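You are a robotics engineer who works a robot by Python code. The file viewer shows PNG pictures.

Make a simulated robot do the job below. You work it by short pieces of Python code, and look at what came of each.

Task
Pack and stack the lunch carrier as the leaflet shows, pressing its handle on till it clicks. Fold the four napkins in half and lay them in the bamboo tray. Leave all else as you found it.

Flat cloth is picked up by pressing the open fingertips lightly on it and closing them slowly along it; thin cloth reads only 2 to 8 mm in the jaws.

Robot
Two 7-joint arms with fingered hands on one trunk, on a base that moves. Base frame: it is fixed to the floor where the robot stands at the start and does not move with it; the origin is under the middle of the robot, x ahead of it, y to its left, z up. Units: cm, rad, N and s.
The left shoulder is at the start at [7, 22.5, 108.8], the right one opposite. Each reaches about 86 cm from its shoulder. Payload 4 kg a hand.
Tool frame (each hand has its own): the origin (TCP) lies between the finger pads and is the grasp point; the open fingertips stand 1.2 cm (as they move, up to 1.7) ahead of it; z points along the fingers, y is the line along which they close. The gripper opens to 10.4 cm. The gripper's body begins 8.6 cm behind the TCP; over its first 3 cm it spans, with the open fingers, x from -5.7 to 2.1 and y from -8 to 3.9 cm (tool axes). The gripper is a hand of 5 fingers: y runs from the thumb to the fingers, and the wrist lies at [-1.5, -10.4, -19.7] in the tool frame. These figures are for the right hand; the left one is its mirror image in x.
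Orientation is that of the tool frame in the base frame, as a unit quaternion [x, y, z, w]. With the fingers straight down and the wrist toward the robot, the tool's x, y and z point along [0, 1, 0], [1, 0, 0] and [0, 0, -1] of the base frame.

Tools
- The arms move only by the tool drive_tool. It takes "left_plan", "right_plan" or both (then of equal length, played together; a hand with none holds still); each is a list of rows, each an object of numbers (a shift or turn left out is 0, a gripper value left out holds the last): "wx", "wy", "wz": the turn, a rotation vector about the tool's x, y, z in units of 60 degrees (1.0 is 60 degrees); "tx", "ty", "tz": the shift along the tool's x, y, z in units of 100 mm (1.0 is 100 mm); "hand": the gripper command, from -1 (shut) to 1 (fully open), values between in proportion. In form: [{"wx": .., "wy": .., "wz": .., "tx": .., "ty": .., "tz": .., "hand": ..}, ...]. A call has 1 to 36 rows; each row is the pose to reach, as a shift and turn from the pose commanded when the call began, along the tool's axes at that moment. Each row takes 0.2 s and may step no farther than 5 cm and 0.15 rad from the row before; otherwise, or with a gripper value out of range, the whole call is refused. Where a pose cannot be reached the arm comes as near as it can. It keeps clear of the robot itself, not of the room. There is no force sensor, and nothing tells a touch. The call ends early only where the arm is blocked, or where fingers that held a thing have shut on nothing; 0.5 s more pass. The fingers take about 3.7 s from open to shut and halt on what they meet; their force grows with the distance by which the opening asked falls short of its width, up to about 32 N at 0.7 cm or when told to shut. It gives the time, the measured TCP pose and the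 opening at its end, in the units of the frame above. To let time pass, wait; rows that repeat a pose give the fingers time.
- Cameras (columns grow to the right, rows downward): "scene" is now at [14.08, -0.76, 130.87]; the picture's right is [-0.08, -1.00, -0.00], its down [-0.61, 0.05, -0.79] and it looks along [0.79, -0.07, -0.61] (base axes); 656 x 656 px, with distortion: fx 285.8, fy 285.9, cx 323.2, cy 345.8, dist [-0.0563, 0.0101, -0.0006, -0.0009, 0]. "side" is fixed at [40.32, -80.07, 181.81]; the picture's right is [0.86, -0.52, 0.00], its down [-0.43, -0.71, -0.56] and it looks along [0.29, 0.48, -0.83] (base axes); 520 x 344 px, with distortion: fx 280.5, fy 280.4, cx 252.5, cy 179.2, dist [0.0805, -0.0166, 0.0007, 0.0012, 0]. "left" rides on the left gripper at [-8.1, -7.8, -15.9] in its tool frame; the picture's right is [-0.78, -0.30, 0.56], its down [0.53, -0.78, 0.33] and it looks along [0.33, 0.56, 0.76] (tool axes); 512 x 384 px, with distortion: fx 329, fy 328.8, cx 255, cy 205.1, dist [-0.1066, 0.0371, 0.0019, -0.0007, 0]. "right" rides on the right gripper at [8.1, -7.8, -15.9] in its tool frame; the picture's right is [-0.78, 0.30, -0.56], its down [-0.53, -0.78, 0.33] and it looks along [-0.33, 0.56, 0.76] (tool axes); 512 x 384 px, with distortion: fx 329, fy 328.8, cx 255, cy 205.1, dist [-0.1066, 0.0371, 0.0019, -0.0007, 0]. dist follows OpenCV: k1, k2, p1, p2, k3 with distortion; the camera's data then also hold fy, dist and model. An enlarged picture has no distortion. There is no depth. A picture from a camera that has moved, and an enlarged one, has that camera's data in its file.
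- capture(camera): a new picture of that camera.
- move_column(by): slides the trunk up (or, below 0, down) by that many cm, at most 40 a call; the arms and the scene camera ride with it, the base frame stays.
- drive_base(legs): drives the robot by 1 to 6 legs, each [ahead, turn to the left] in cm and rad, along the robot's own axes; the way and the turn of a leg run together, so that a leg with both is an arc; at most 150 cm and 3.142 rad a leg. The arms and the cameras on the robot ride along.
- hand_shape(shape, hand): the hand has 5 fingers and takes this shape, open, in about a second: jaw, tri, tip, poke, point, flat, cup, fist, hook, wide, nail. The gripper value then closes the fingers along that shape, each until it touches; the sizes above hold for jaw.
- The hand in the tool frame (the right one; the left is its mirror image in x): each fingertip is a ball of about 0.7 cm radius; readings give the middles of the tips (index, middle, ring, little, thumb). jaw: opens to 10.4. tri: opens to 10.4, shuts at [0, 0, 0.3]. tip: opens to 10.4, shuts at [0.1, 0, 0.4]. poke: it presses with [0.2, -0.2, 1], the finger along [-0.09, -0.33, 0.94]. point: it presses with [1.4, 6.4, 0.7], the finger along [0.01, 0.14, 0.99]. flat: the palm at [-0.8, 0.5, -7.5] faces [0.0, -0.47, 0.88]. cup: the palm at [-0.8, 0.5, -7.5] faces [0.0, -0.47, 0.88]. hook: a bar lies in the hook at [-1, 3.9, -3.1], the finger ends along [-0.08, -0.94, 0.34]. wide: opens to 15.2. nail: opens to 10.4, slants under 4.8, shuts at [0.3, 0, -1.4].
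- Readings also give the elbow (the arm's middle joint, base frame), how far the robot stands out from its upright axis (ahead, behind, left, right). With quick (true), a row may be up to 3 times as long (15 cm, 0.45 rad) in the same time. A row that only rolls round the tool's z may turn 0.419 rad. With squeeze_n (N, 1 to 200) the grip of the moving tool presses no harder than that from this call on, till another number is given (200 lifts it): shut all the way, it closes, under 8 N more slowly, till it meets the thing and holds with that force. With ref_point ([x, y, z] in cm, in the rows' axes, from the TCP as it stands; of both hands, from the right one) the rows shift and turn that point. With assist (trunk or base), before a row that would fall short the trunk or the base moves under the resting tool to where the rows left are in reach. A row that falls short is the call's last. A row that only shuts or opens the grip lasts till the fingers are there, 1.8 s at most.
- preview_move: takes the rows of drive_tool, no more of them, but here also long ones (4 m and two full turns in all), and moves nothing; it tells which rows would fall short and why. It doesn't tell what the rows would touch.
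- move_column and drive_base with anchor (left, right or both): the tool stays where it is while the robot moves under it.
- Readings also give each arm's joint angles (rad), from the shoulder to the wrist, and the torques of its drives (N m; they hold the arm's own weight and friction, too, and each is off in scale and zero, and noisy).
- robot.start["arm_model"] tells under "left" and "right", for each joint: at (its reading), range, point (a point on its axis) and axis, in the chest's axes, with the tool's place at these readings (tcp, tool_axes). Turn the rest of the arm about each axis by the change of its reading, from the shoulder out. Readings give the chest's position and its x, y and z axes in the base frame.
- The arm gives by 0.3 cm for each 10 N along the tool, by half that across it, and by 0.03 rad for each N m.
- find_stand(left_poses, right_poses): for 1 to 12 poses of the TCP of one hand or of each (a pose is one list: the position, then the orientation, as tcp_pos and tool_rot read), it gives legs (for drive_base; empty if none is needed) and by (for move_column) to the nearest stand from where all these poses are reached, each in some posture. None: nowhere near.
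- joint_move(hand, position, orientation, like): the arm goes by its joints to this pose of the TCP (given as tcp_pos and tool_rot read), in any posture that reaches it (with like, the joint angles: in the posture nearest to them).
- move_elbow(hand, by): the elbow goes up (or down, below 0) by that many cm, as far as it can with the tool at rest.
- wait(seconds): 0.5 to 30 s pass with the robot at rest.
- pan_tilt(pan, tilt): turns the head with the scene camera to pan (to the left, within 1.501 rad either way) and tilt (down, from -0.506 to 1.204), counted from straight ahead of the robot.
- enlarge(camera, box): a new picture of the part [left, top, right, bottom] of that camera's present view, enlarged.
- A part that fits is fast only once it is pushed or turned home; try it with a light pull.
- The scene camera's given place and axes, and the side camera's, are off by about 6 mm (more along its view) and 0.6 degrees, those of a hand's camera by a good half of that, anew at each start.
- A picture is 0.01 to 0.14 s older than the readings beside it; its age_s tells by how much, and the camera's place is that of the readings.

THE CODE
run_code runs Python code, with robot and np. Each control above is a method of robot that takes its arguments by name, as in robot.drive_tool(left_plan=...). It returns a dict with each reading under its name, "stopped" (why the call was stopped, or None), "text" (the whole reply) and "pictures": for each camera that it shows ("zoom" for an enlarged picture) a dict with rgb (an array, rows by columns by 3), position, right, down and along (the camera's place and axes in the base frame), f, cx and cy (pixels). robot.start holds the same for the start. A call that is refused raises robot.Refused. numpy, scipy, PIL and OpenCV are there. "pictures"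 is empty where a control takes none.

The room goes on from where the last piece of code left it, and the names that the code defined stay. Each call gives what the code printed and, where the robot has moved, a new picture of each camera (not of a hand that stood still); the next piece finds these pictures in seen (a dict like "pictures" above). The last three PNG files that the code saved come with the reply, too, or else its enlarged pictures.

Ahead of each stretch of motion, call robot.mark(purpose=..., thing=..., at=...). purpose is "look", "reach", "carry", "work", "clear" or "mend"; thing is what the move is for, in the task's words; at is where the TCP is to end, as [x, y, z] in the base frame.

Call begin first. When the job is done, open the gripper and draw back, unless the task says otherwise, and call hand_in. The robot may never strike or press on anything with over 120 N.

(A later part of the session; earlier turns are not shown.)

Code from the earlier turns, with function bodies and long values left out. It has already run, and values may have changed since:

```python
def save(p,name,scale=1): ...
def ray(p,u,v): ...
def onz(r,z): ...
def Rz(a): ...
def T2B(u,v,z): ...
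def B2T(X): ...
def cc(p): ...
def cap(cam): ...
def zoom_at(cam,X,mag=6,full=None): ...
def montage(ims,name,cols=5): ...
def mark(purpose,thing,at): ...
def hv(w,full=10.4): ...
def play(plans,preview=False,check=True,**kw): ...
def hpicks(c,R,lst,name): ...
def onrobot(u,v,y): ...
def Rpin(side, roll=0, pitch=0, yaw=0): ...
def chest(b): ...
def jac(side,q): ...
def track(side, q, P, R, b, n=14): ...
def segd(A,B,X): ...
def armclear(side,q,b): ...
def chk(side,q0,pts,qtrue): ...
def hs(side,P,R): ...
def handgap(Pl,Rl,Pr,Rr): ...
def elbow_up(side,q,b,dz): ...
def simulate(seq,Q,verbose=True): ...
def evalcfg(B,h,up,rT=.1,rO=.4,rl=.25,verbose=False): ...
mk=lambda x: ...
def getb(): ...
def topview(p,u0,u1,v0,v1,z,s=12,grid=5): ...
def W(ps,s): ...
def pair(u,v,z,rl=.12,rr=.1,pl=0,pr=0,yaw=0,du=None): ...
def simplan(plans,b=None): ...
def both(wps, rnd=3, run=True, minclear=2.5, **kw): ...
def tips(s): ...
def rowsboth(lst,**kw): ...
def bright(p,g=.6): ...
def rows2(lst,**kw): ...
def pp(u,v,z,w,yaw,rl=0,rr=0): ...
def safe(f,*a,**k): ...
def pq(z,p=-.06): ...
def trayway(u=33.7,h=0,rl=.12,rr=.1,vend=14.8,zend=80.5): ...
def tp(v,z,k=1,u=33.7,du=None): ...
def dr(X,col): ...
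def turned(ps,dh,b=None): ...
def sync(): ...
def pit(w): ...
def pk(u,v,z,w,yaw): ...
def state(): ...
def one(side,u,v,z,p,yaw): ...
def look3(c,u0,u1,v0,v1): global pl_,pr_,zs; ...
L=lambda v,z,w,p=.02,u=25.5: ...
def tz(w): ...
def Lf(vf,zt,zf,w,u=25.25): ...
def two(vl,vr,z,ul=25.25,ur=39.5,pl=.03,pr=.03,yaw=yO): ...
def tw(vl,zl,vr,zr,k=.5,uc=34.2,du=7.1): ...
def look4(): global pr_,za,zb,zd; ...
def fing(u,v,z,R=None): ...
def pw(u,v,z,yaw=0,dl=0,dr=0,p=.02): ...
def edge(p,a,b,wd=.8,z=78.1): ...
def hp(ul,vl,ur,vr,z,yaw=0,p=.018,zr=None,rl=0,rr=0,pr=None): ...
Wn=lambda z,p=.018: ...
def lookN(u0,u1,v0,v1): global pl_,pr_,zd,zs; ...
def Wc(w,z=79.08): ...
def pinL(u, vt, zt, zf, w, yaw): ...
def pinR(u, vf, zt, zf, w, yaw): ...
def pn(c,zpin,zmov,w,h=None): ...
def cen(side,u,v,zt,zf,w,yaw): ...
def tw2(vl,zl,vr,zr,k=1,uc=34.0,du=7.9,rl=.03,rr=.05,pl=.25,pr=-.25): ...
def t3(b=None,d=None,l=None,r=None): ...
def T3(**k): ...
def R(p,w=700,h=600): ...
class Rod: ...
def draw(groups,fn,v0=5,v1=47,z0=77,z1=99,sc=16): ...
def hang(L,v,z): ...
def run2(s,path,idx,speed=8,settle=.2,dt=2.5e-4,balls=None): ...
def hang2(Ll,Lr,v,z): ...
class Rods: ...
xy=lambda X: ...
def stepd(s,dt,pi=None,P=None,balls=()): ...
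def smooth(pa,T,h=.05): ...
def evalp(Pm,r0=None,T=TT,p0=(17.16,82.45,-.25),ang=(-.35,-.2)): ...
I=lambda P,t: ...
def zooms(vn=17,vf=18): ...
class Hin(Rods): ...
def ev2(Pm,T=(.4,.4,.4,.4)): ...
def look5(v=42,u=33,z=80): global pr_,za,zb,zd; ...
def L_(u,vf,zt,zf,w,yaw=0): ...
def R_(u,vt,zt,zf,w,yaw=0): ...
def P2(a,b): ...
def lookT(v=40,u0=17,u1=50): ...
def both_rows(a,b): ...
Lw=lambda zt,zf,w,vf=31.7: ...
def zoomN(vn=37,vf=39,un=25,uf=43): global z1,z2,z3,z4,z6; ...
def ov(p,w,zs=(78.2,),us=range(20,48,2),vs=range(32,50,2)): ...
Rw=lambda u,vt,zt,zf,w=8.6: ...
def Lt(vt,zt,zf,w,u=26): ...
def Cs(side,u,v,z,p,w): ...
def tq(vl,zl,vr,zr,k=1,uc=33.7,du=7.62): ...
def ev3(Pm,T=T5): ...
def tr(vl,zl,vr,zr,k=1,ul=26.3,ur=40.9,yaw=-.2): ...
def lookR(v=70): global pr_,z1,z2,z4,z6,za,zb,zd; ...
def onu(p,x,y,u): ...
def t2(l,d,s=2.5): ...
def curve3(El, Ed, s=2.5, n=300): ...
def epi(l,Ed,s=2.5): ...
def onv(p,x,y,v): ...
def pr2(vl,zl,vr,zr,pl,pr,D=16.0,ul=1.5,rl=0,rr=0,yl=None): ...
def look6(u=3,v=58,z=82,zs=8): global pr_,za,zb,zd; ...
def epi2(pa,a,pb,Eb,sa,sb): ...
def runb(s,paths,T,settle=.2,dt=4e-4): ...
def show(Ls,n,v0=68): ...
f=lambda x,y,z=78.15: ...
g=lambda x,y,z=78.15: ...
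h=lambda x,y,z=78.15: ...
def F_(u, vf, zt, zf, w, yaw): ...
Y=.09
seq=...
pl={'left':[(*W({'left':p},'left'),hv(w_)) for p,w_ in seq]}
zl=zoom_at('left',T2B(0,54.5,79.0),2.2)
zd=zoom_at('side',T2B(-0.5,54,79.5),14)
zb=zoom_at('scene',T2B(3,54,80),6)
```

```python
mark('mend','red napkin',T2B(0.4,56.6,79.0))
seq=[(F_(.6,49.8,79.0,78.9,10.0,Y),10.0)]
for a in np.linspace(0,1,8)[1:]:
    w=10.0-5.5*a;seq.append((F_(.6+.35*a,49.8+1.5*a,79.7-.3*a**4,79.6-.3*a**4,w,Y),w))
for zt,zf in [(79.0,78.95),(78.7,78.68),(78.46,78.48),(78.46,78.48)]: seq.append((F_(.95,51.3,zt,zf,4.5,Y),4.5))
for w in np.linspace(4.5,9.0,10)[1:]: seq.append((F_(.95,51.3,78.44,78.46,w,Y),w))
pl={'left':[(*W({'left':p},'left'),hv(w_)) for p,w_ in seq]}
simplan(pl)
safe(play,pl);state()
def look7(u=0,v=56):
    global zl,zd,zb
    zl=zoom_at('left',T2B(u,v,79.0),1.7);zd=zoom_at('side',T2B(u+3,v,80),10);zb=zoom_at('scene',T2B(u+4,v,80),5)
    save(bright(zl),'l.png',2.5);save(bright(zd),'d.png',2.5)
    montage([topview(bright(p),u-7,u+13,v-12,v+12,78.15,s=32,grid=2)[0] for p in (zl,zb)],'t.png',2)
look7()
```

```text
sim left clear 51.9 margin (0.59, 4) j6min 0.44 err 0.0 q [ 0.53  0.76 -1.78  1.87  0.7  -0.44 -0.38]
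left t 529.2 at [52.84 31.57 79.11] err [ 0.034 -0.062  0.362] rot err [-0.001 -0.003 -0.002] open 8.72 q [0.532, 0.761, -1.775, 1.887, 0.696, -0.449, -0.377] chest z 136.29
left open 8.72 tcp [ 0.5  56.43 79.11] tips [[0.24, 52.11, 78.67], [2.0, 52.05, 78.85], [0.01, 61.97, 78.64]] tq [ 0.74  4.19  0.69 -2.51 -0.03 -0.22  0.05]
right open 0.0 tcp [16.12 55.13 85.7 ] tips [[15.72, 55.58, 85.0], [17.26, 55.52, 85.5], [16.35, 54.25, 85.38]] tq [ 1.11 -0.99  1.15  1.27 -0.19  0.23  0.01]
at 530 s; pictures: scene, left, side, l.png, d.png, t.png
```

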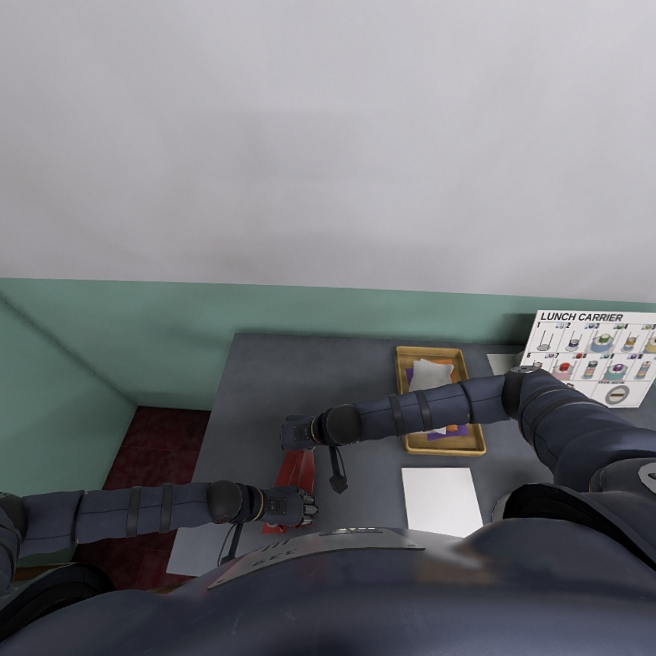

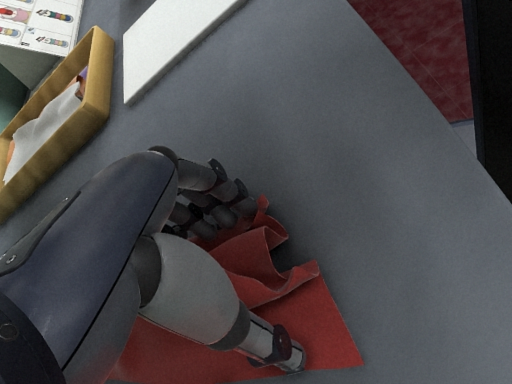

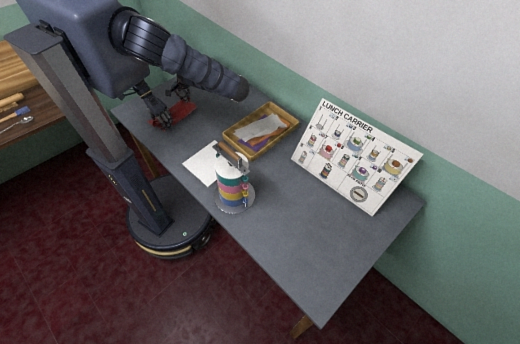

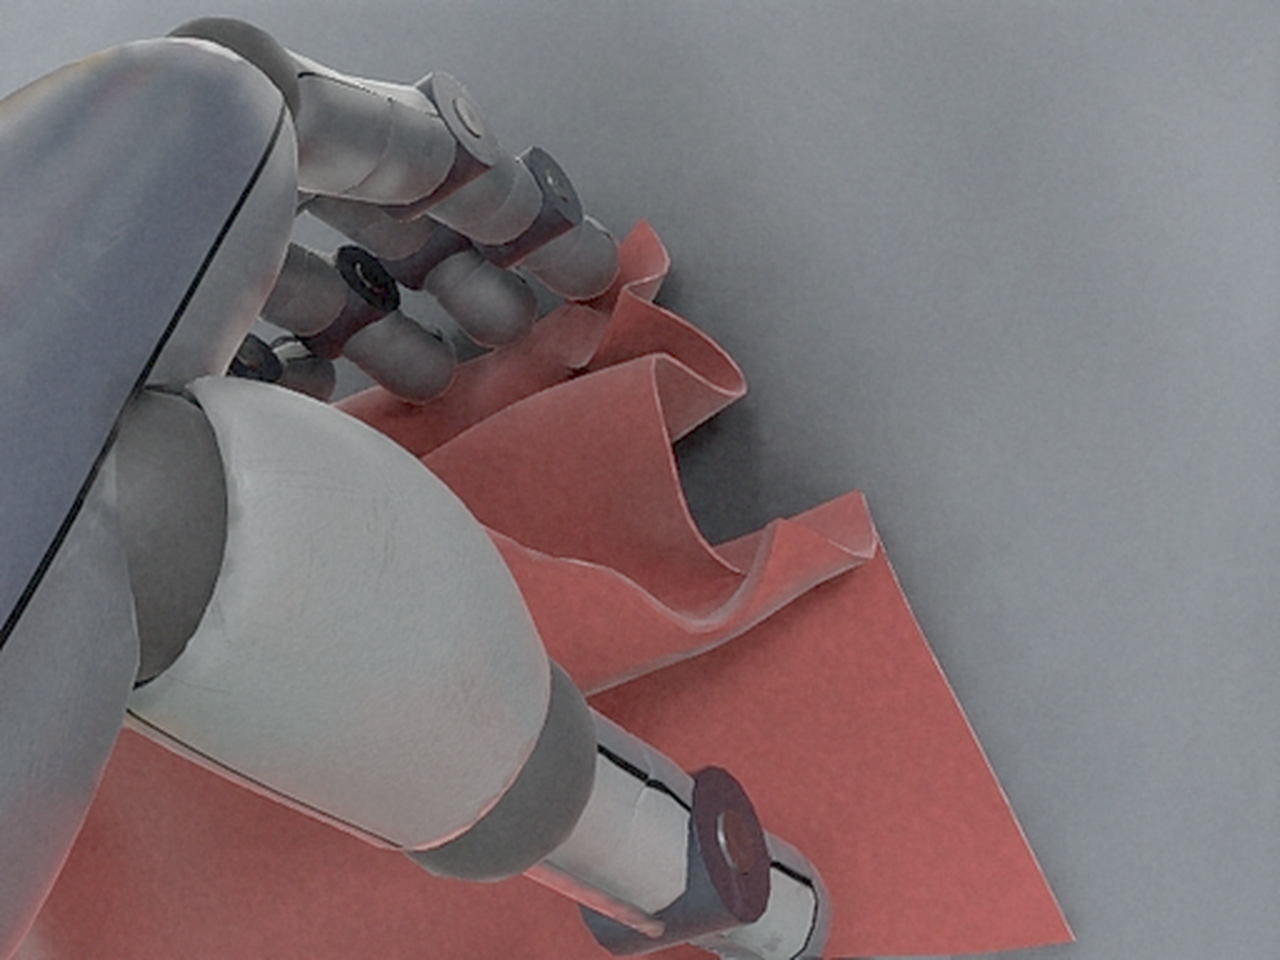

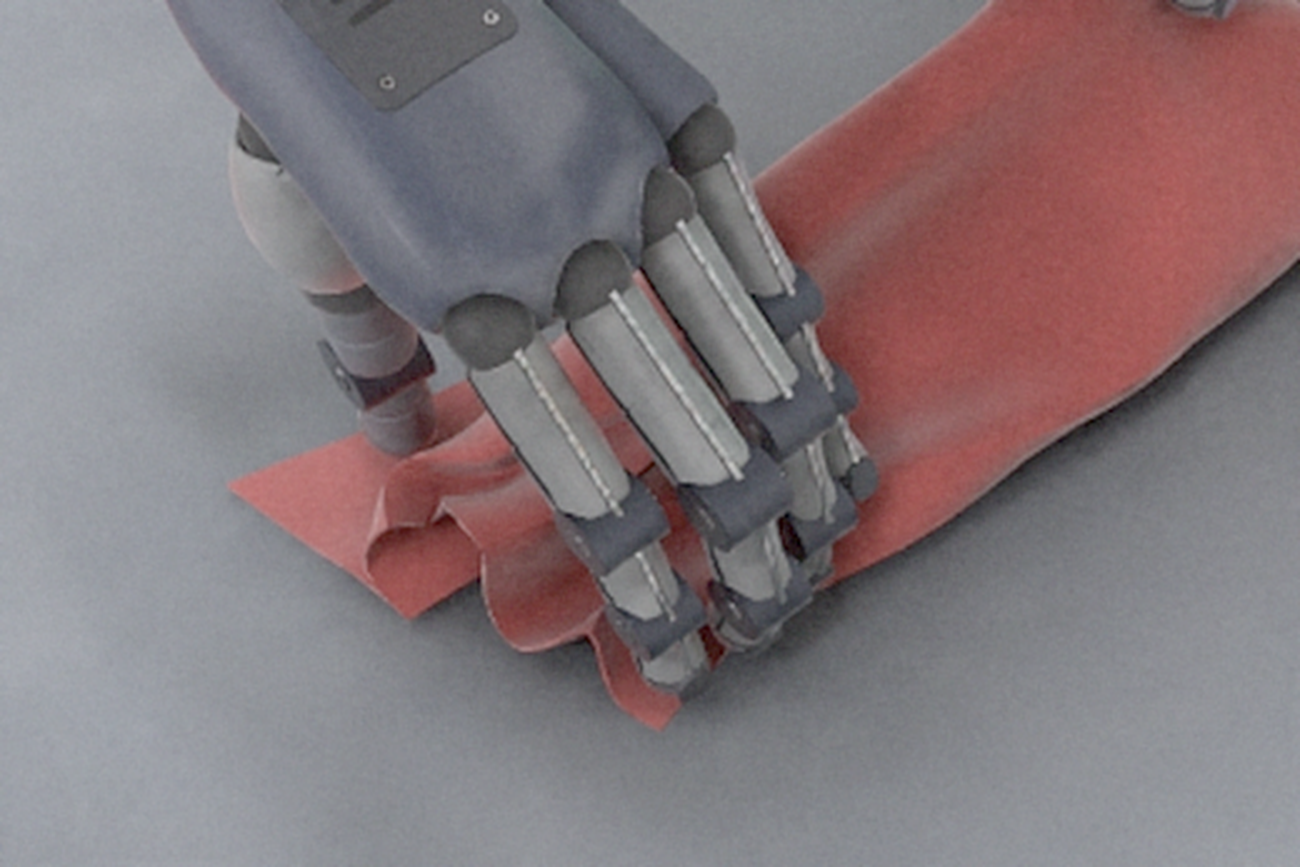

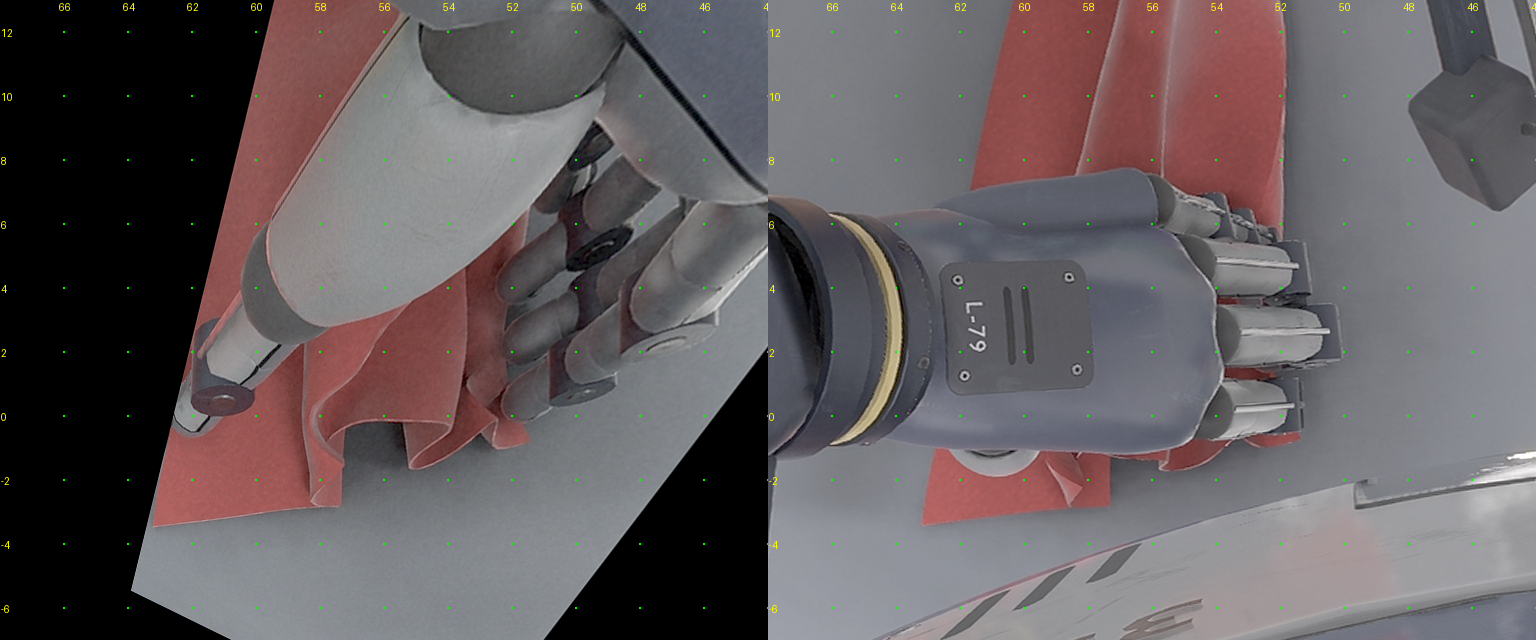

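```python
for nm,l,d in [('A',(657,355),(482,553)),('A2',(657,355),(440,505)),('right foot',(745,390),(525,650)),('small pleat',(628,290),(592,630)),('corner',(643,220),(662,728)),('Zvalley',(862,492),(412,617)),('bend',(872,555),(366,560)),('tuck top',(780,520),(385,528)),('tuck top2',(780,520),(440,505)),('crest2',(700,628),(405,460)),('left corner',(1075,940),(229,487))]:
    print(nm,t2(l,d))
hh=lambda x,y,z:B2T(onz(ray(cc(zl),x/2.5,y/2.5),z)).round(1).tolist()
for q in [(690,515),(740,572),(600,565),(490,528),(590,692),(520,400),(425,460)]: print(q,[hh(*q,z) for z in (78.3,79.3,80.3,81.3)])
```

```text
A (array([-1.55, 55.39, 80.55]), [0.01, 0.01])
A2 (array([-1.91, 55.98, 81.56]), [0.12, 0.12])
right foot (array([-1.55, 55.13, 77.98]), [0.0, 0.0])
small pleat (array([-0.71, 53.35, 79.27]), [0.02, 0.02])
corner (array([-0.72, 51.39, 77.99]), [0.01, 0.01])
Zvalley (array([-2.78, 57.4 , 78.07]), [0.03, 0.03])
bend (array([-2.88, 58.54, 78.89]), [0.05, 0.05])
tuck top (array([-2.34, 58.01, 79.91]), [0.05, 0.05])
tuck top2 (array([-1.65, 57.85, 79.64]), [0.49, 0.49])
crest2 (array([-1.09, 59.  , 80.3 ]), [0.09, 0.09])
left corner (array([-3.45, 63.25, 78.01]), [0.03, 0.03])
(690, 515) [[-0.3, 56.7, 78.3], [-0.8, 57.1, 79.3], [-1.3, 57.6, 80.3], [-1.8, 58.0, 81.3]]
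(740, 572) [[-0.8, 57.8, 78.3], [-1.3, 58.2, 79.3], [-1.7, 58.6, 80.3], [-2.2, 58.9, 81.3]]
(600, 565) [[1.4, 56.8, 78.3], [0.8, 57.2, 79.3], [0.2, 57.7, 80.3], [-0.4, 58.1, 81.3]]
(490, 528) [[3.3, 55.4, 78.3], [2.6, 55.9, 79.3], [1.9, 56.4, 80.3], [1.2, 57.0, 81.3]]
(590, 692) [[2.1, 58.5, 78.3], [1.4, 58.9, 79.3], [0.8, 59.2, 80.3], [0.1, 59.5, 81.3]]
(520, 400) [[2.2, 53.5, 78.3], [1.6, 54.2, 79.3], [0.9, 54.8, 80.3], [0.3, 55.4, 81.3]]
(425, 460) [[4.4, 53.7, 78.3], [3.6, 54.3, 79.3], [2.8, 54.9, 80.3], [2.1, 55.5, 81.3]]
at 530 s; pictures: none, as the robot has not moved
```

```python
mark('mend','red napkin',T2B(0.8,52,79.0))
seq=[(F_(.95,51.5,79.1,79.0,8.9,Y),8.9),(F_(.95,51.6,80.3,80.2,8.6,Y),8.6)]
for a in np.linspace(0,1,9)[1:]:
    w=8.6-6.2*a;z=81.9-.5*(1-a)**4-.4*a**6;seq.append((F_(.95,51.6+1.25*a,z,z,w,Y),w))
for zt,zf in [(80.6,80.6),(79.8,79.8),(79.15,79.15),(78.8,78.75),(78.6,78.52),(78.6,78.52)]: seq.append((F_(.95,52.85,zt,zf,2.4,Y),2.4))
for w in np.linspace(2.4,7.2,10)[1:]: seq.append((F_(.95+.09*(w-2.4),52.85-(w-2.4),78.55,78.48,w,Y),w))
pl={'left':[(*W({'left':p},'left'),hv(w_)) for p,w_ in seq]}
simplan(pl)
safe(play,pl);state();look7(0,55)
```

```text
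sim left clear 50.2 margin (0.52, 4) j6min 0.47 err 0.0 q [ 0.48  0.65 -1.72  1.86  0.61 -0.54 -0.3 ]
left t 535.4 at [54.27 27.5  79.18] err [ 0.071 -0.194  0.345] rot err [-0.001 -0.002 -0.002] open 7.59 q [0.476, 0.648, -1.714, 1.868, 0.613, -0.555, -0.3] chest z 136.28
left open 7.59 tcp [ 1.02 52.15 79.18] tips [[0.75, 47.97, 78.76], [2.44, 48.0, 78.86], [0.57, 57.19, 78.89]] tq [ 0.85  4.56 -0.8  -2.67  0.13 -0.68  0.03]
right open 0.0 tcp [16.11 55.13 85.69] tips [[15.72, 55.58, 84.99], [17.25, 55.52, 85.49], [16.34, 54.25, 85.37]] tq [ 1.82 -0.62  1.38  1.45 -0.26  0.17  0.  ]
at 536 s; pictures: scene, left, side, l.png, d.png, t.png
```

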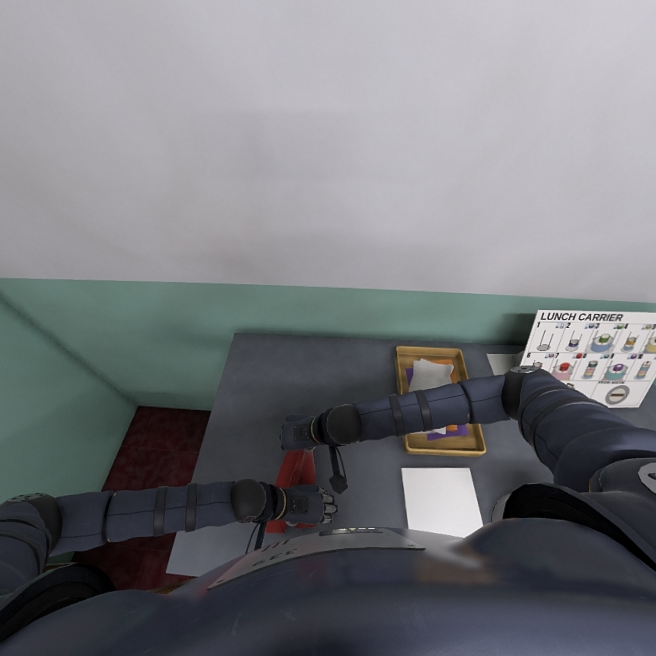

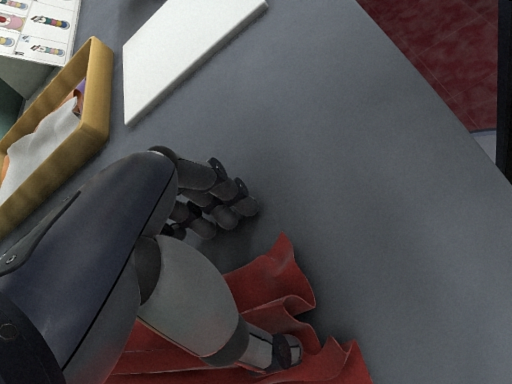

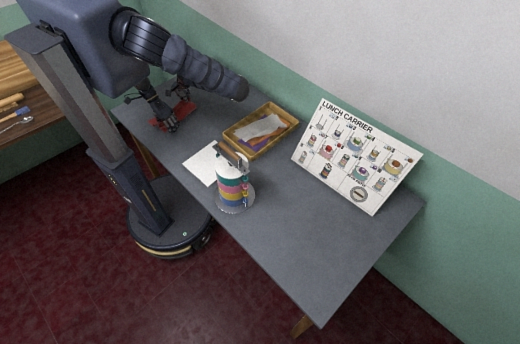

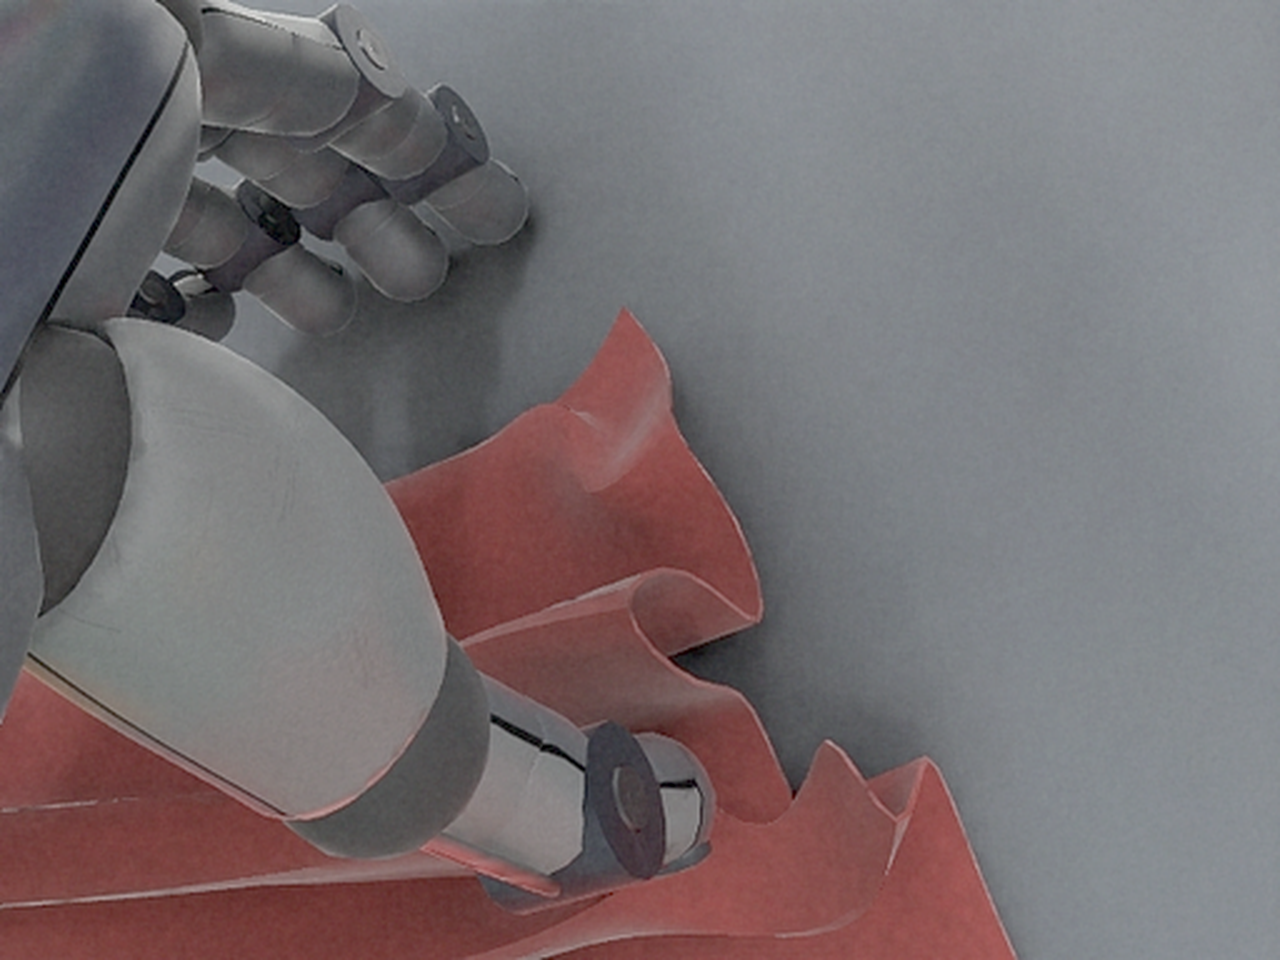

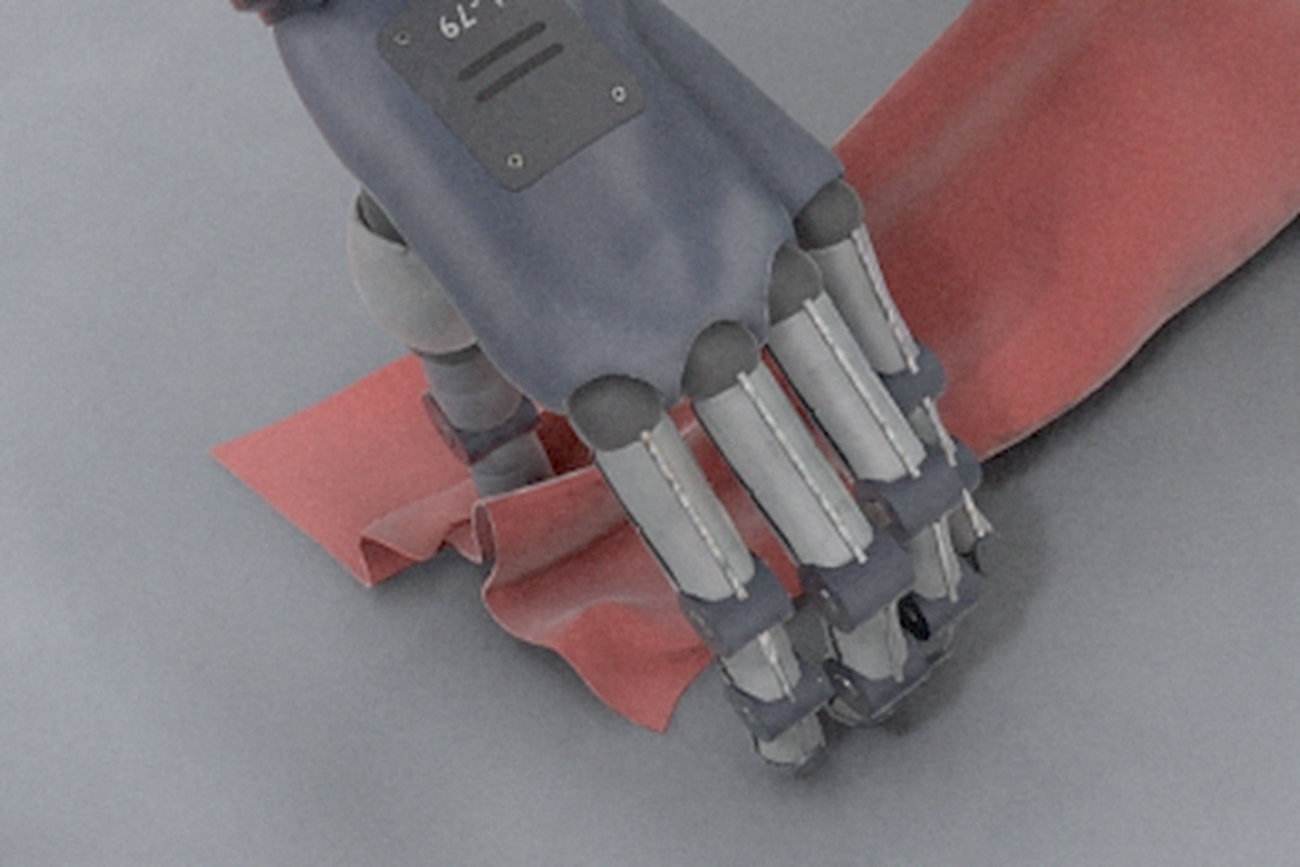

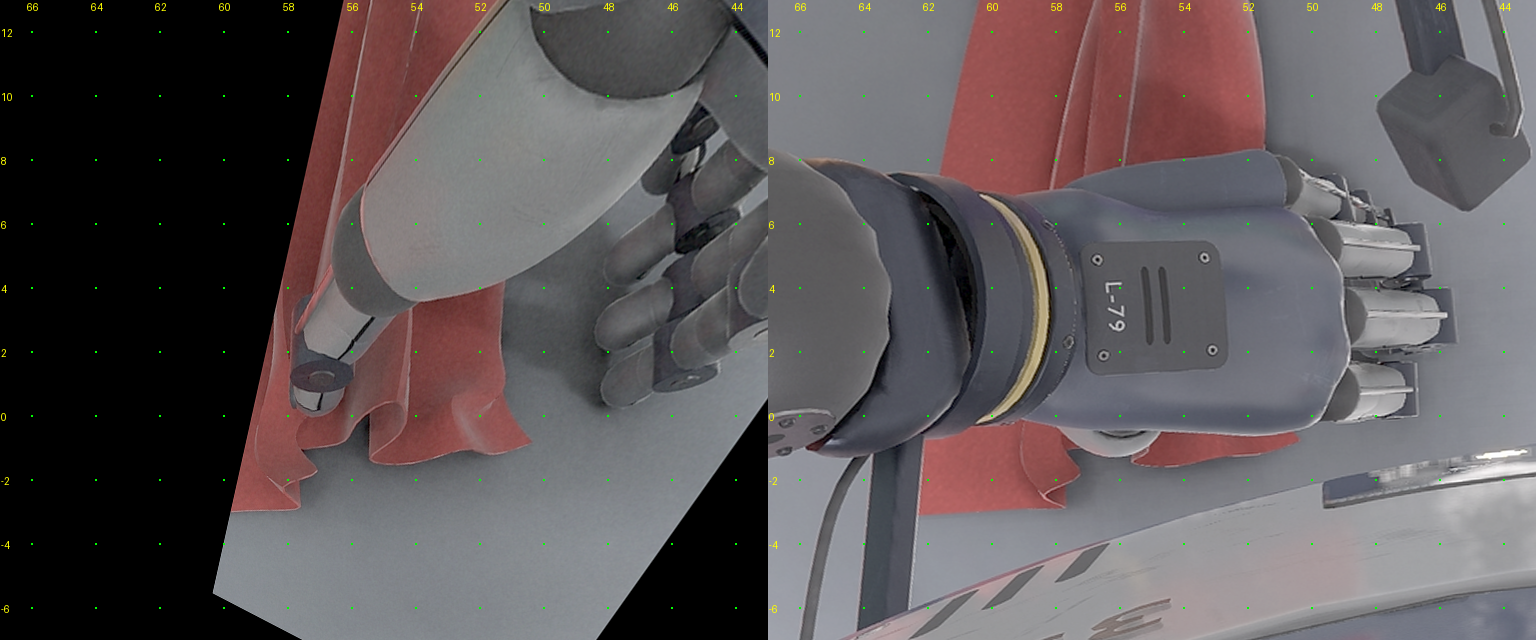

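```python
mark('mend','red napkin',T2B(0.5,58,79.0))
Rfix=lambda v,z,u=16.1:(np.array([u,v,z]),Rpin('right',.2,-.05,.09))
seq=[(pinL(.6,57.1,78.68,79.1,7.2,Y),7.2),(pinL(.6,57.1,78.72,79.6,7.0,Y),7.0)]
for a in np.linspace(0,1,8)[1:]:
    w=7.0-4.3*a;seq.append((pinL(.6,57.1,78.75,79.75-.3*a,w,Y),w))
vf0=57.1-2.7-1.49
for zt,zf in [(78.72,79.0),(78.64,78.65),(78.56,78.45),(78.56,78.45)]: seq.append((F_(.97,vf0,zt,zf,2.7,Y),2.7))
n0=len(seq)
for w in np.linspace(2.7,8.6,13)[1:]: seq.append((F_(.97,vf0,78.47,78.42,w,Y),w))
rs=[Rfix(55.2,85.8)]*n0+[Rfix(55.2+4.0*a,85.8-1.0*a) for a in np.linspace(0,1,13)[1:]]
lst=[({'left':p,'right':r},(hv(w_),-1)) for (p,w_),r in zip(seq,rs)]
simplan({s:[(*W(ps,s),0) for ps,h in lst] for s in('left','right')})
safe(rows2,lst);state();look7(0,59)
```

```text
sim left clear 51.7 margin (0.59, 3) j6min 0.14 err 0.0 q [ 0.52  0.79 -1.75  1.88  0.76 -0.44 -0.46]
  sim right clear 15.1 margin (0.64, 4) j6min 0.77 err 0.0 q [ 0.75  0.39 -1.68  1.76  0.43 -0.78  0.15]
  hand gap 5.6
left t 541.9 at [52.59 32.81 79.23] err [ 0.051 -0.208  0.482] rot err [0.01  0.004 0.002] open 8.51 q [0.531, 0.787, -1.765, 1.895, 0.717, -0.457, -0.405] chest z 136.4
right t 541.9 at [67.5  37.5  84.69] err [ 0.023 -0.133 -0.11 ] rot err [ 0.003 -0.001 -0.003] open 0.0 q [0.75, 0.386, -1.696, 1.754, 0.417, -0.77, 0.171] chest z 136.4
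left open 8.51 tcp [ 0.52 57.7  79.23] tips [[0.48, 52.69, 78.88], [2.14, 52.6, 78.84], [0.15, 62.13, 78.81]] tq [ 1.25  6.55  0.41 -4.25 -0.49 -0.9  -0.2 ]
right open 0.0 tcp [16.09 59.07 84.69] tips [[15.7, 59.52, 83.99], [17.24, 59.46, 84.49], [16.33, 58.19, 84.37]] tq [ 1.57 -2.41  1.38  1.64 -0.28  0.1   0.06]
at 542 s; pictures: scene, right, left, side, l.png, d.png, t.png
```

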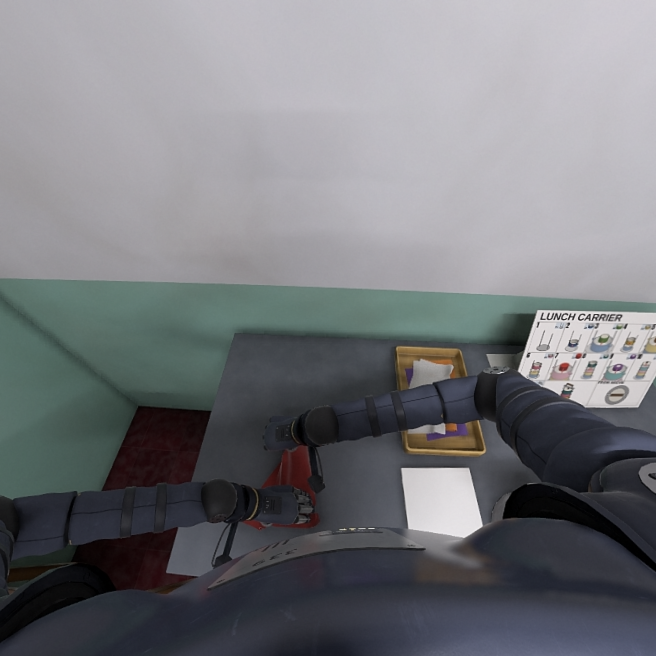

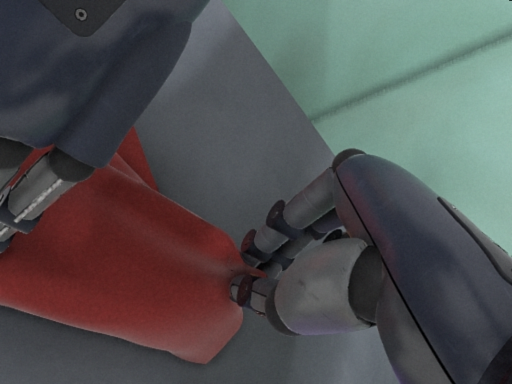

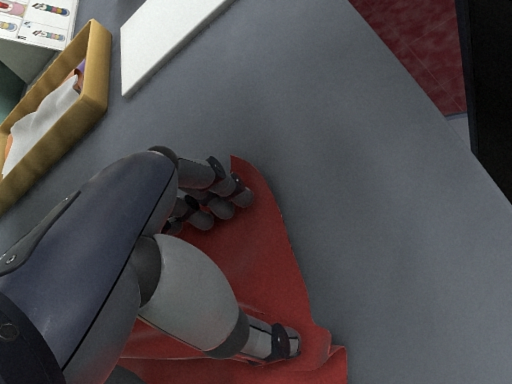

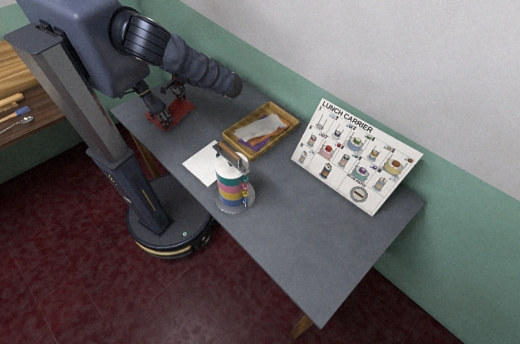

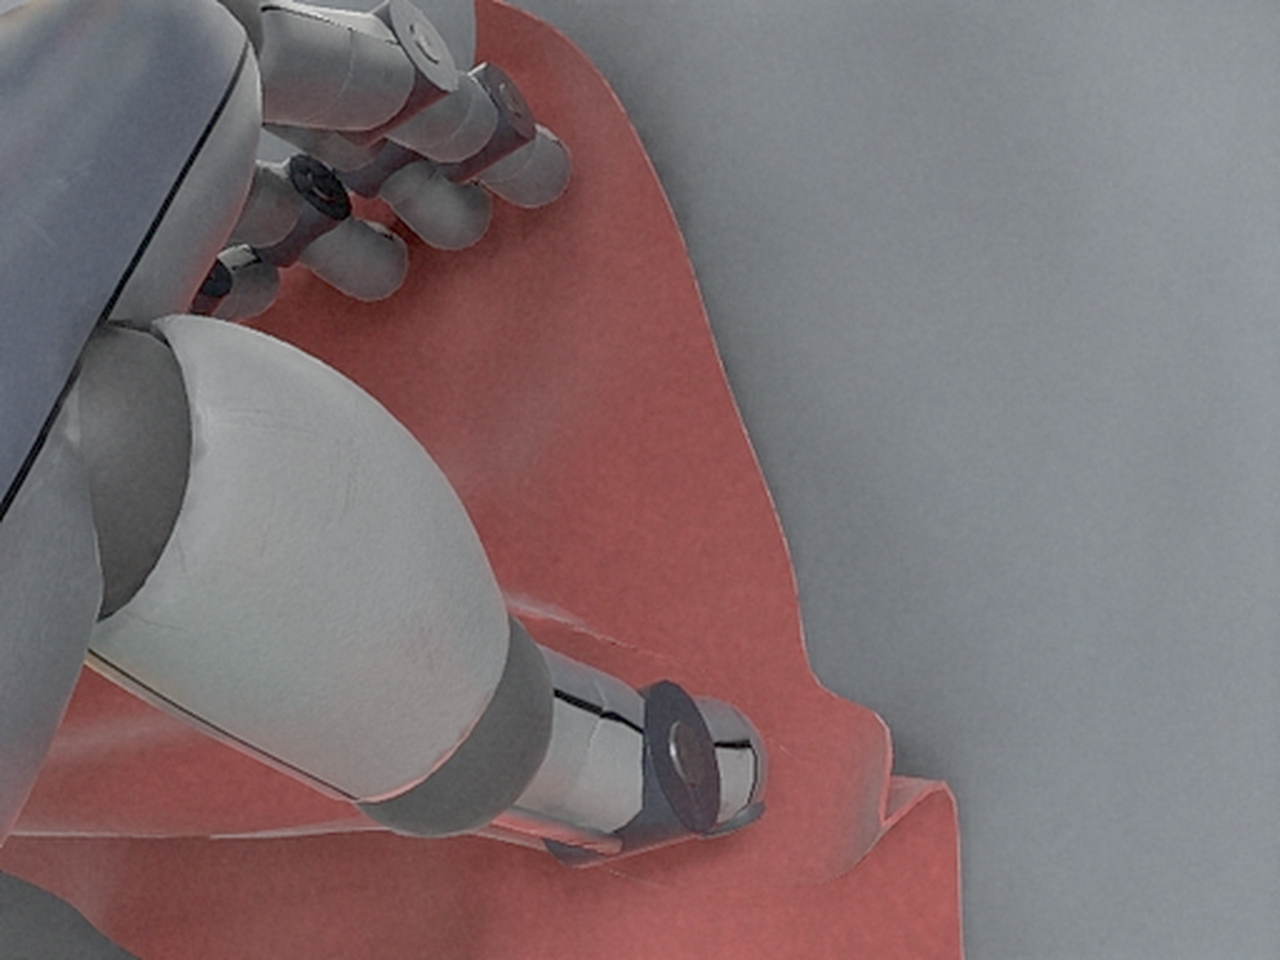

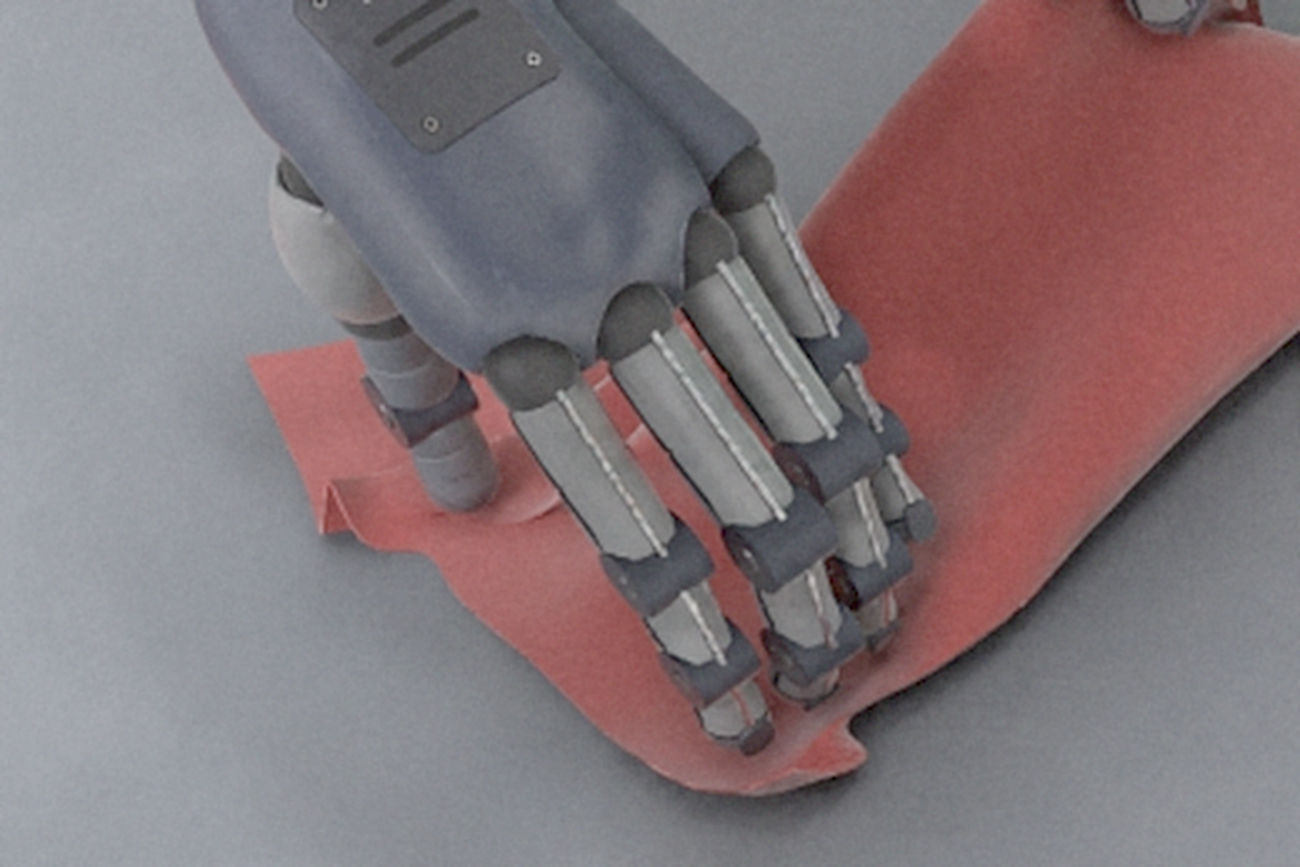

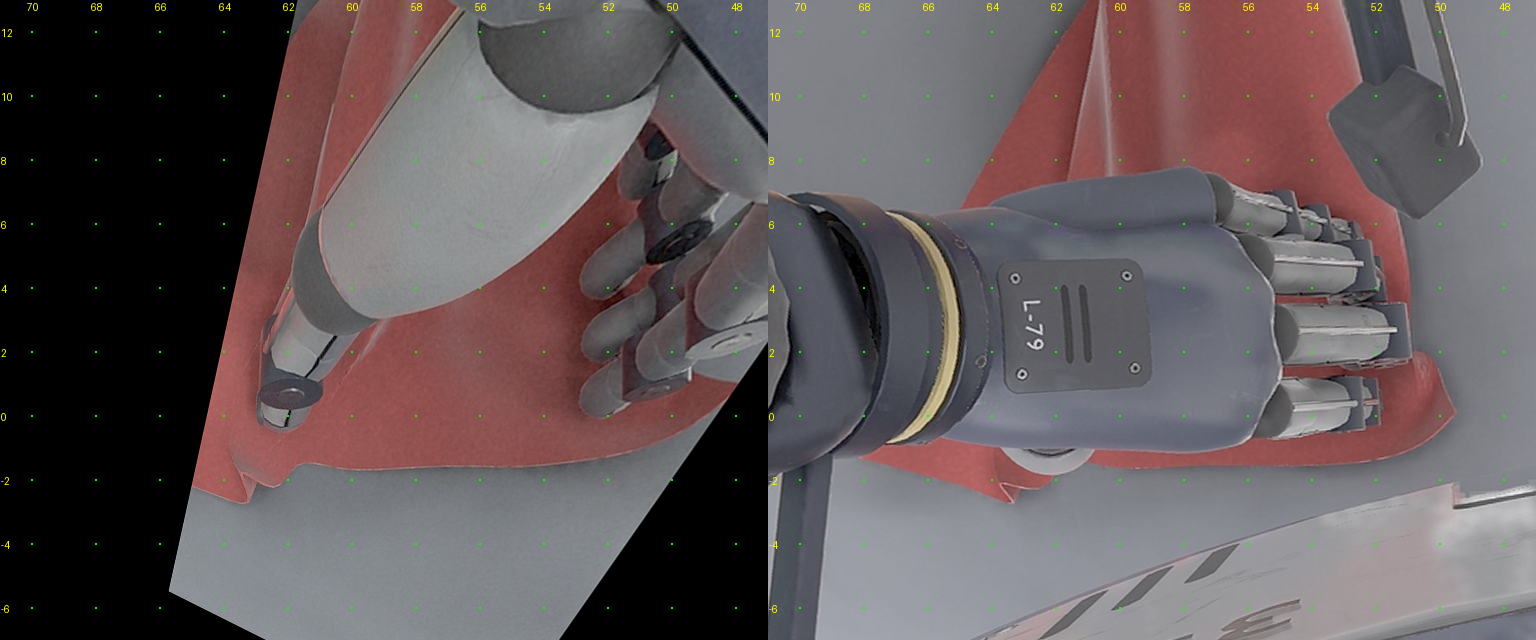

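```python
f=lambda x,y,z=78.1:B2T(onz(ray(cc(zd),x/2.5,y/2.5),z)).round(2)
print('left corner',f(249,357),'left edge',f(355,342),'Zvalley',f(321,533),'edge',f(430,555),f(600,735),f(700,792))
print('Z',t2((945,783),(321,533)),t2((883,822),(330,485)))
zd=zoom_at('side',T2B(7,58,81),7);save(bright(zd),'d.png',2.5)
zb=zoom_at('scene',T2B(6,59,80),4);save(bright(zb),'b.png',1.6)
za=cap('left');topview(bright(za),-6,12,44,72,78.15,s=40,grid=2)[0].save('t.png')
```

```text
left corner [-1.11 69.09 78.1 ] left edge [ 0.77 67.94 78.1 ] Zvalley [-2.78 63.53 78.1 ] edge [-1.48 61.43 78.1 ] [-1.73 54.67 78.1 ] [-1.13 51.95 78.1 ]
Z (array([-2.81, 63.28, 78.35]), [0.05, 0.05]) (array([-2.19, 63.53, 79.09]), [0.03, 0.03])
at 542 s; pictures: d.png, b.png, t.png
```

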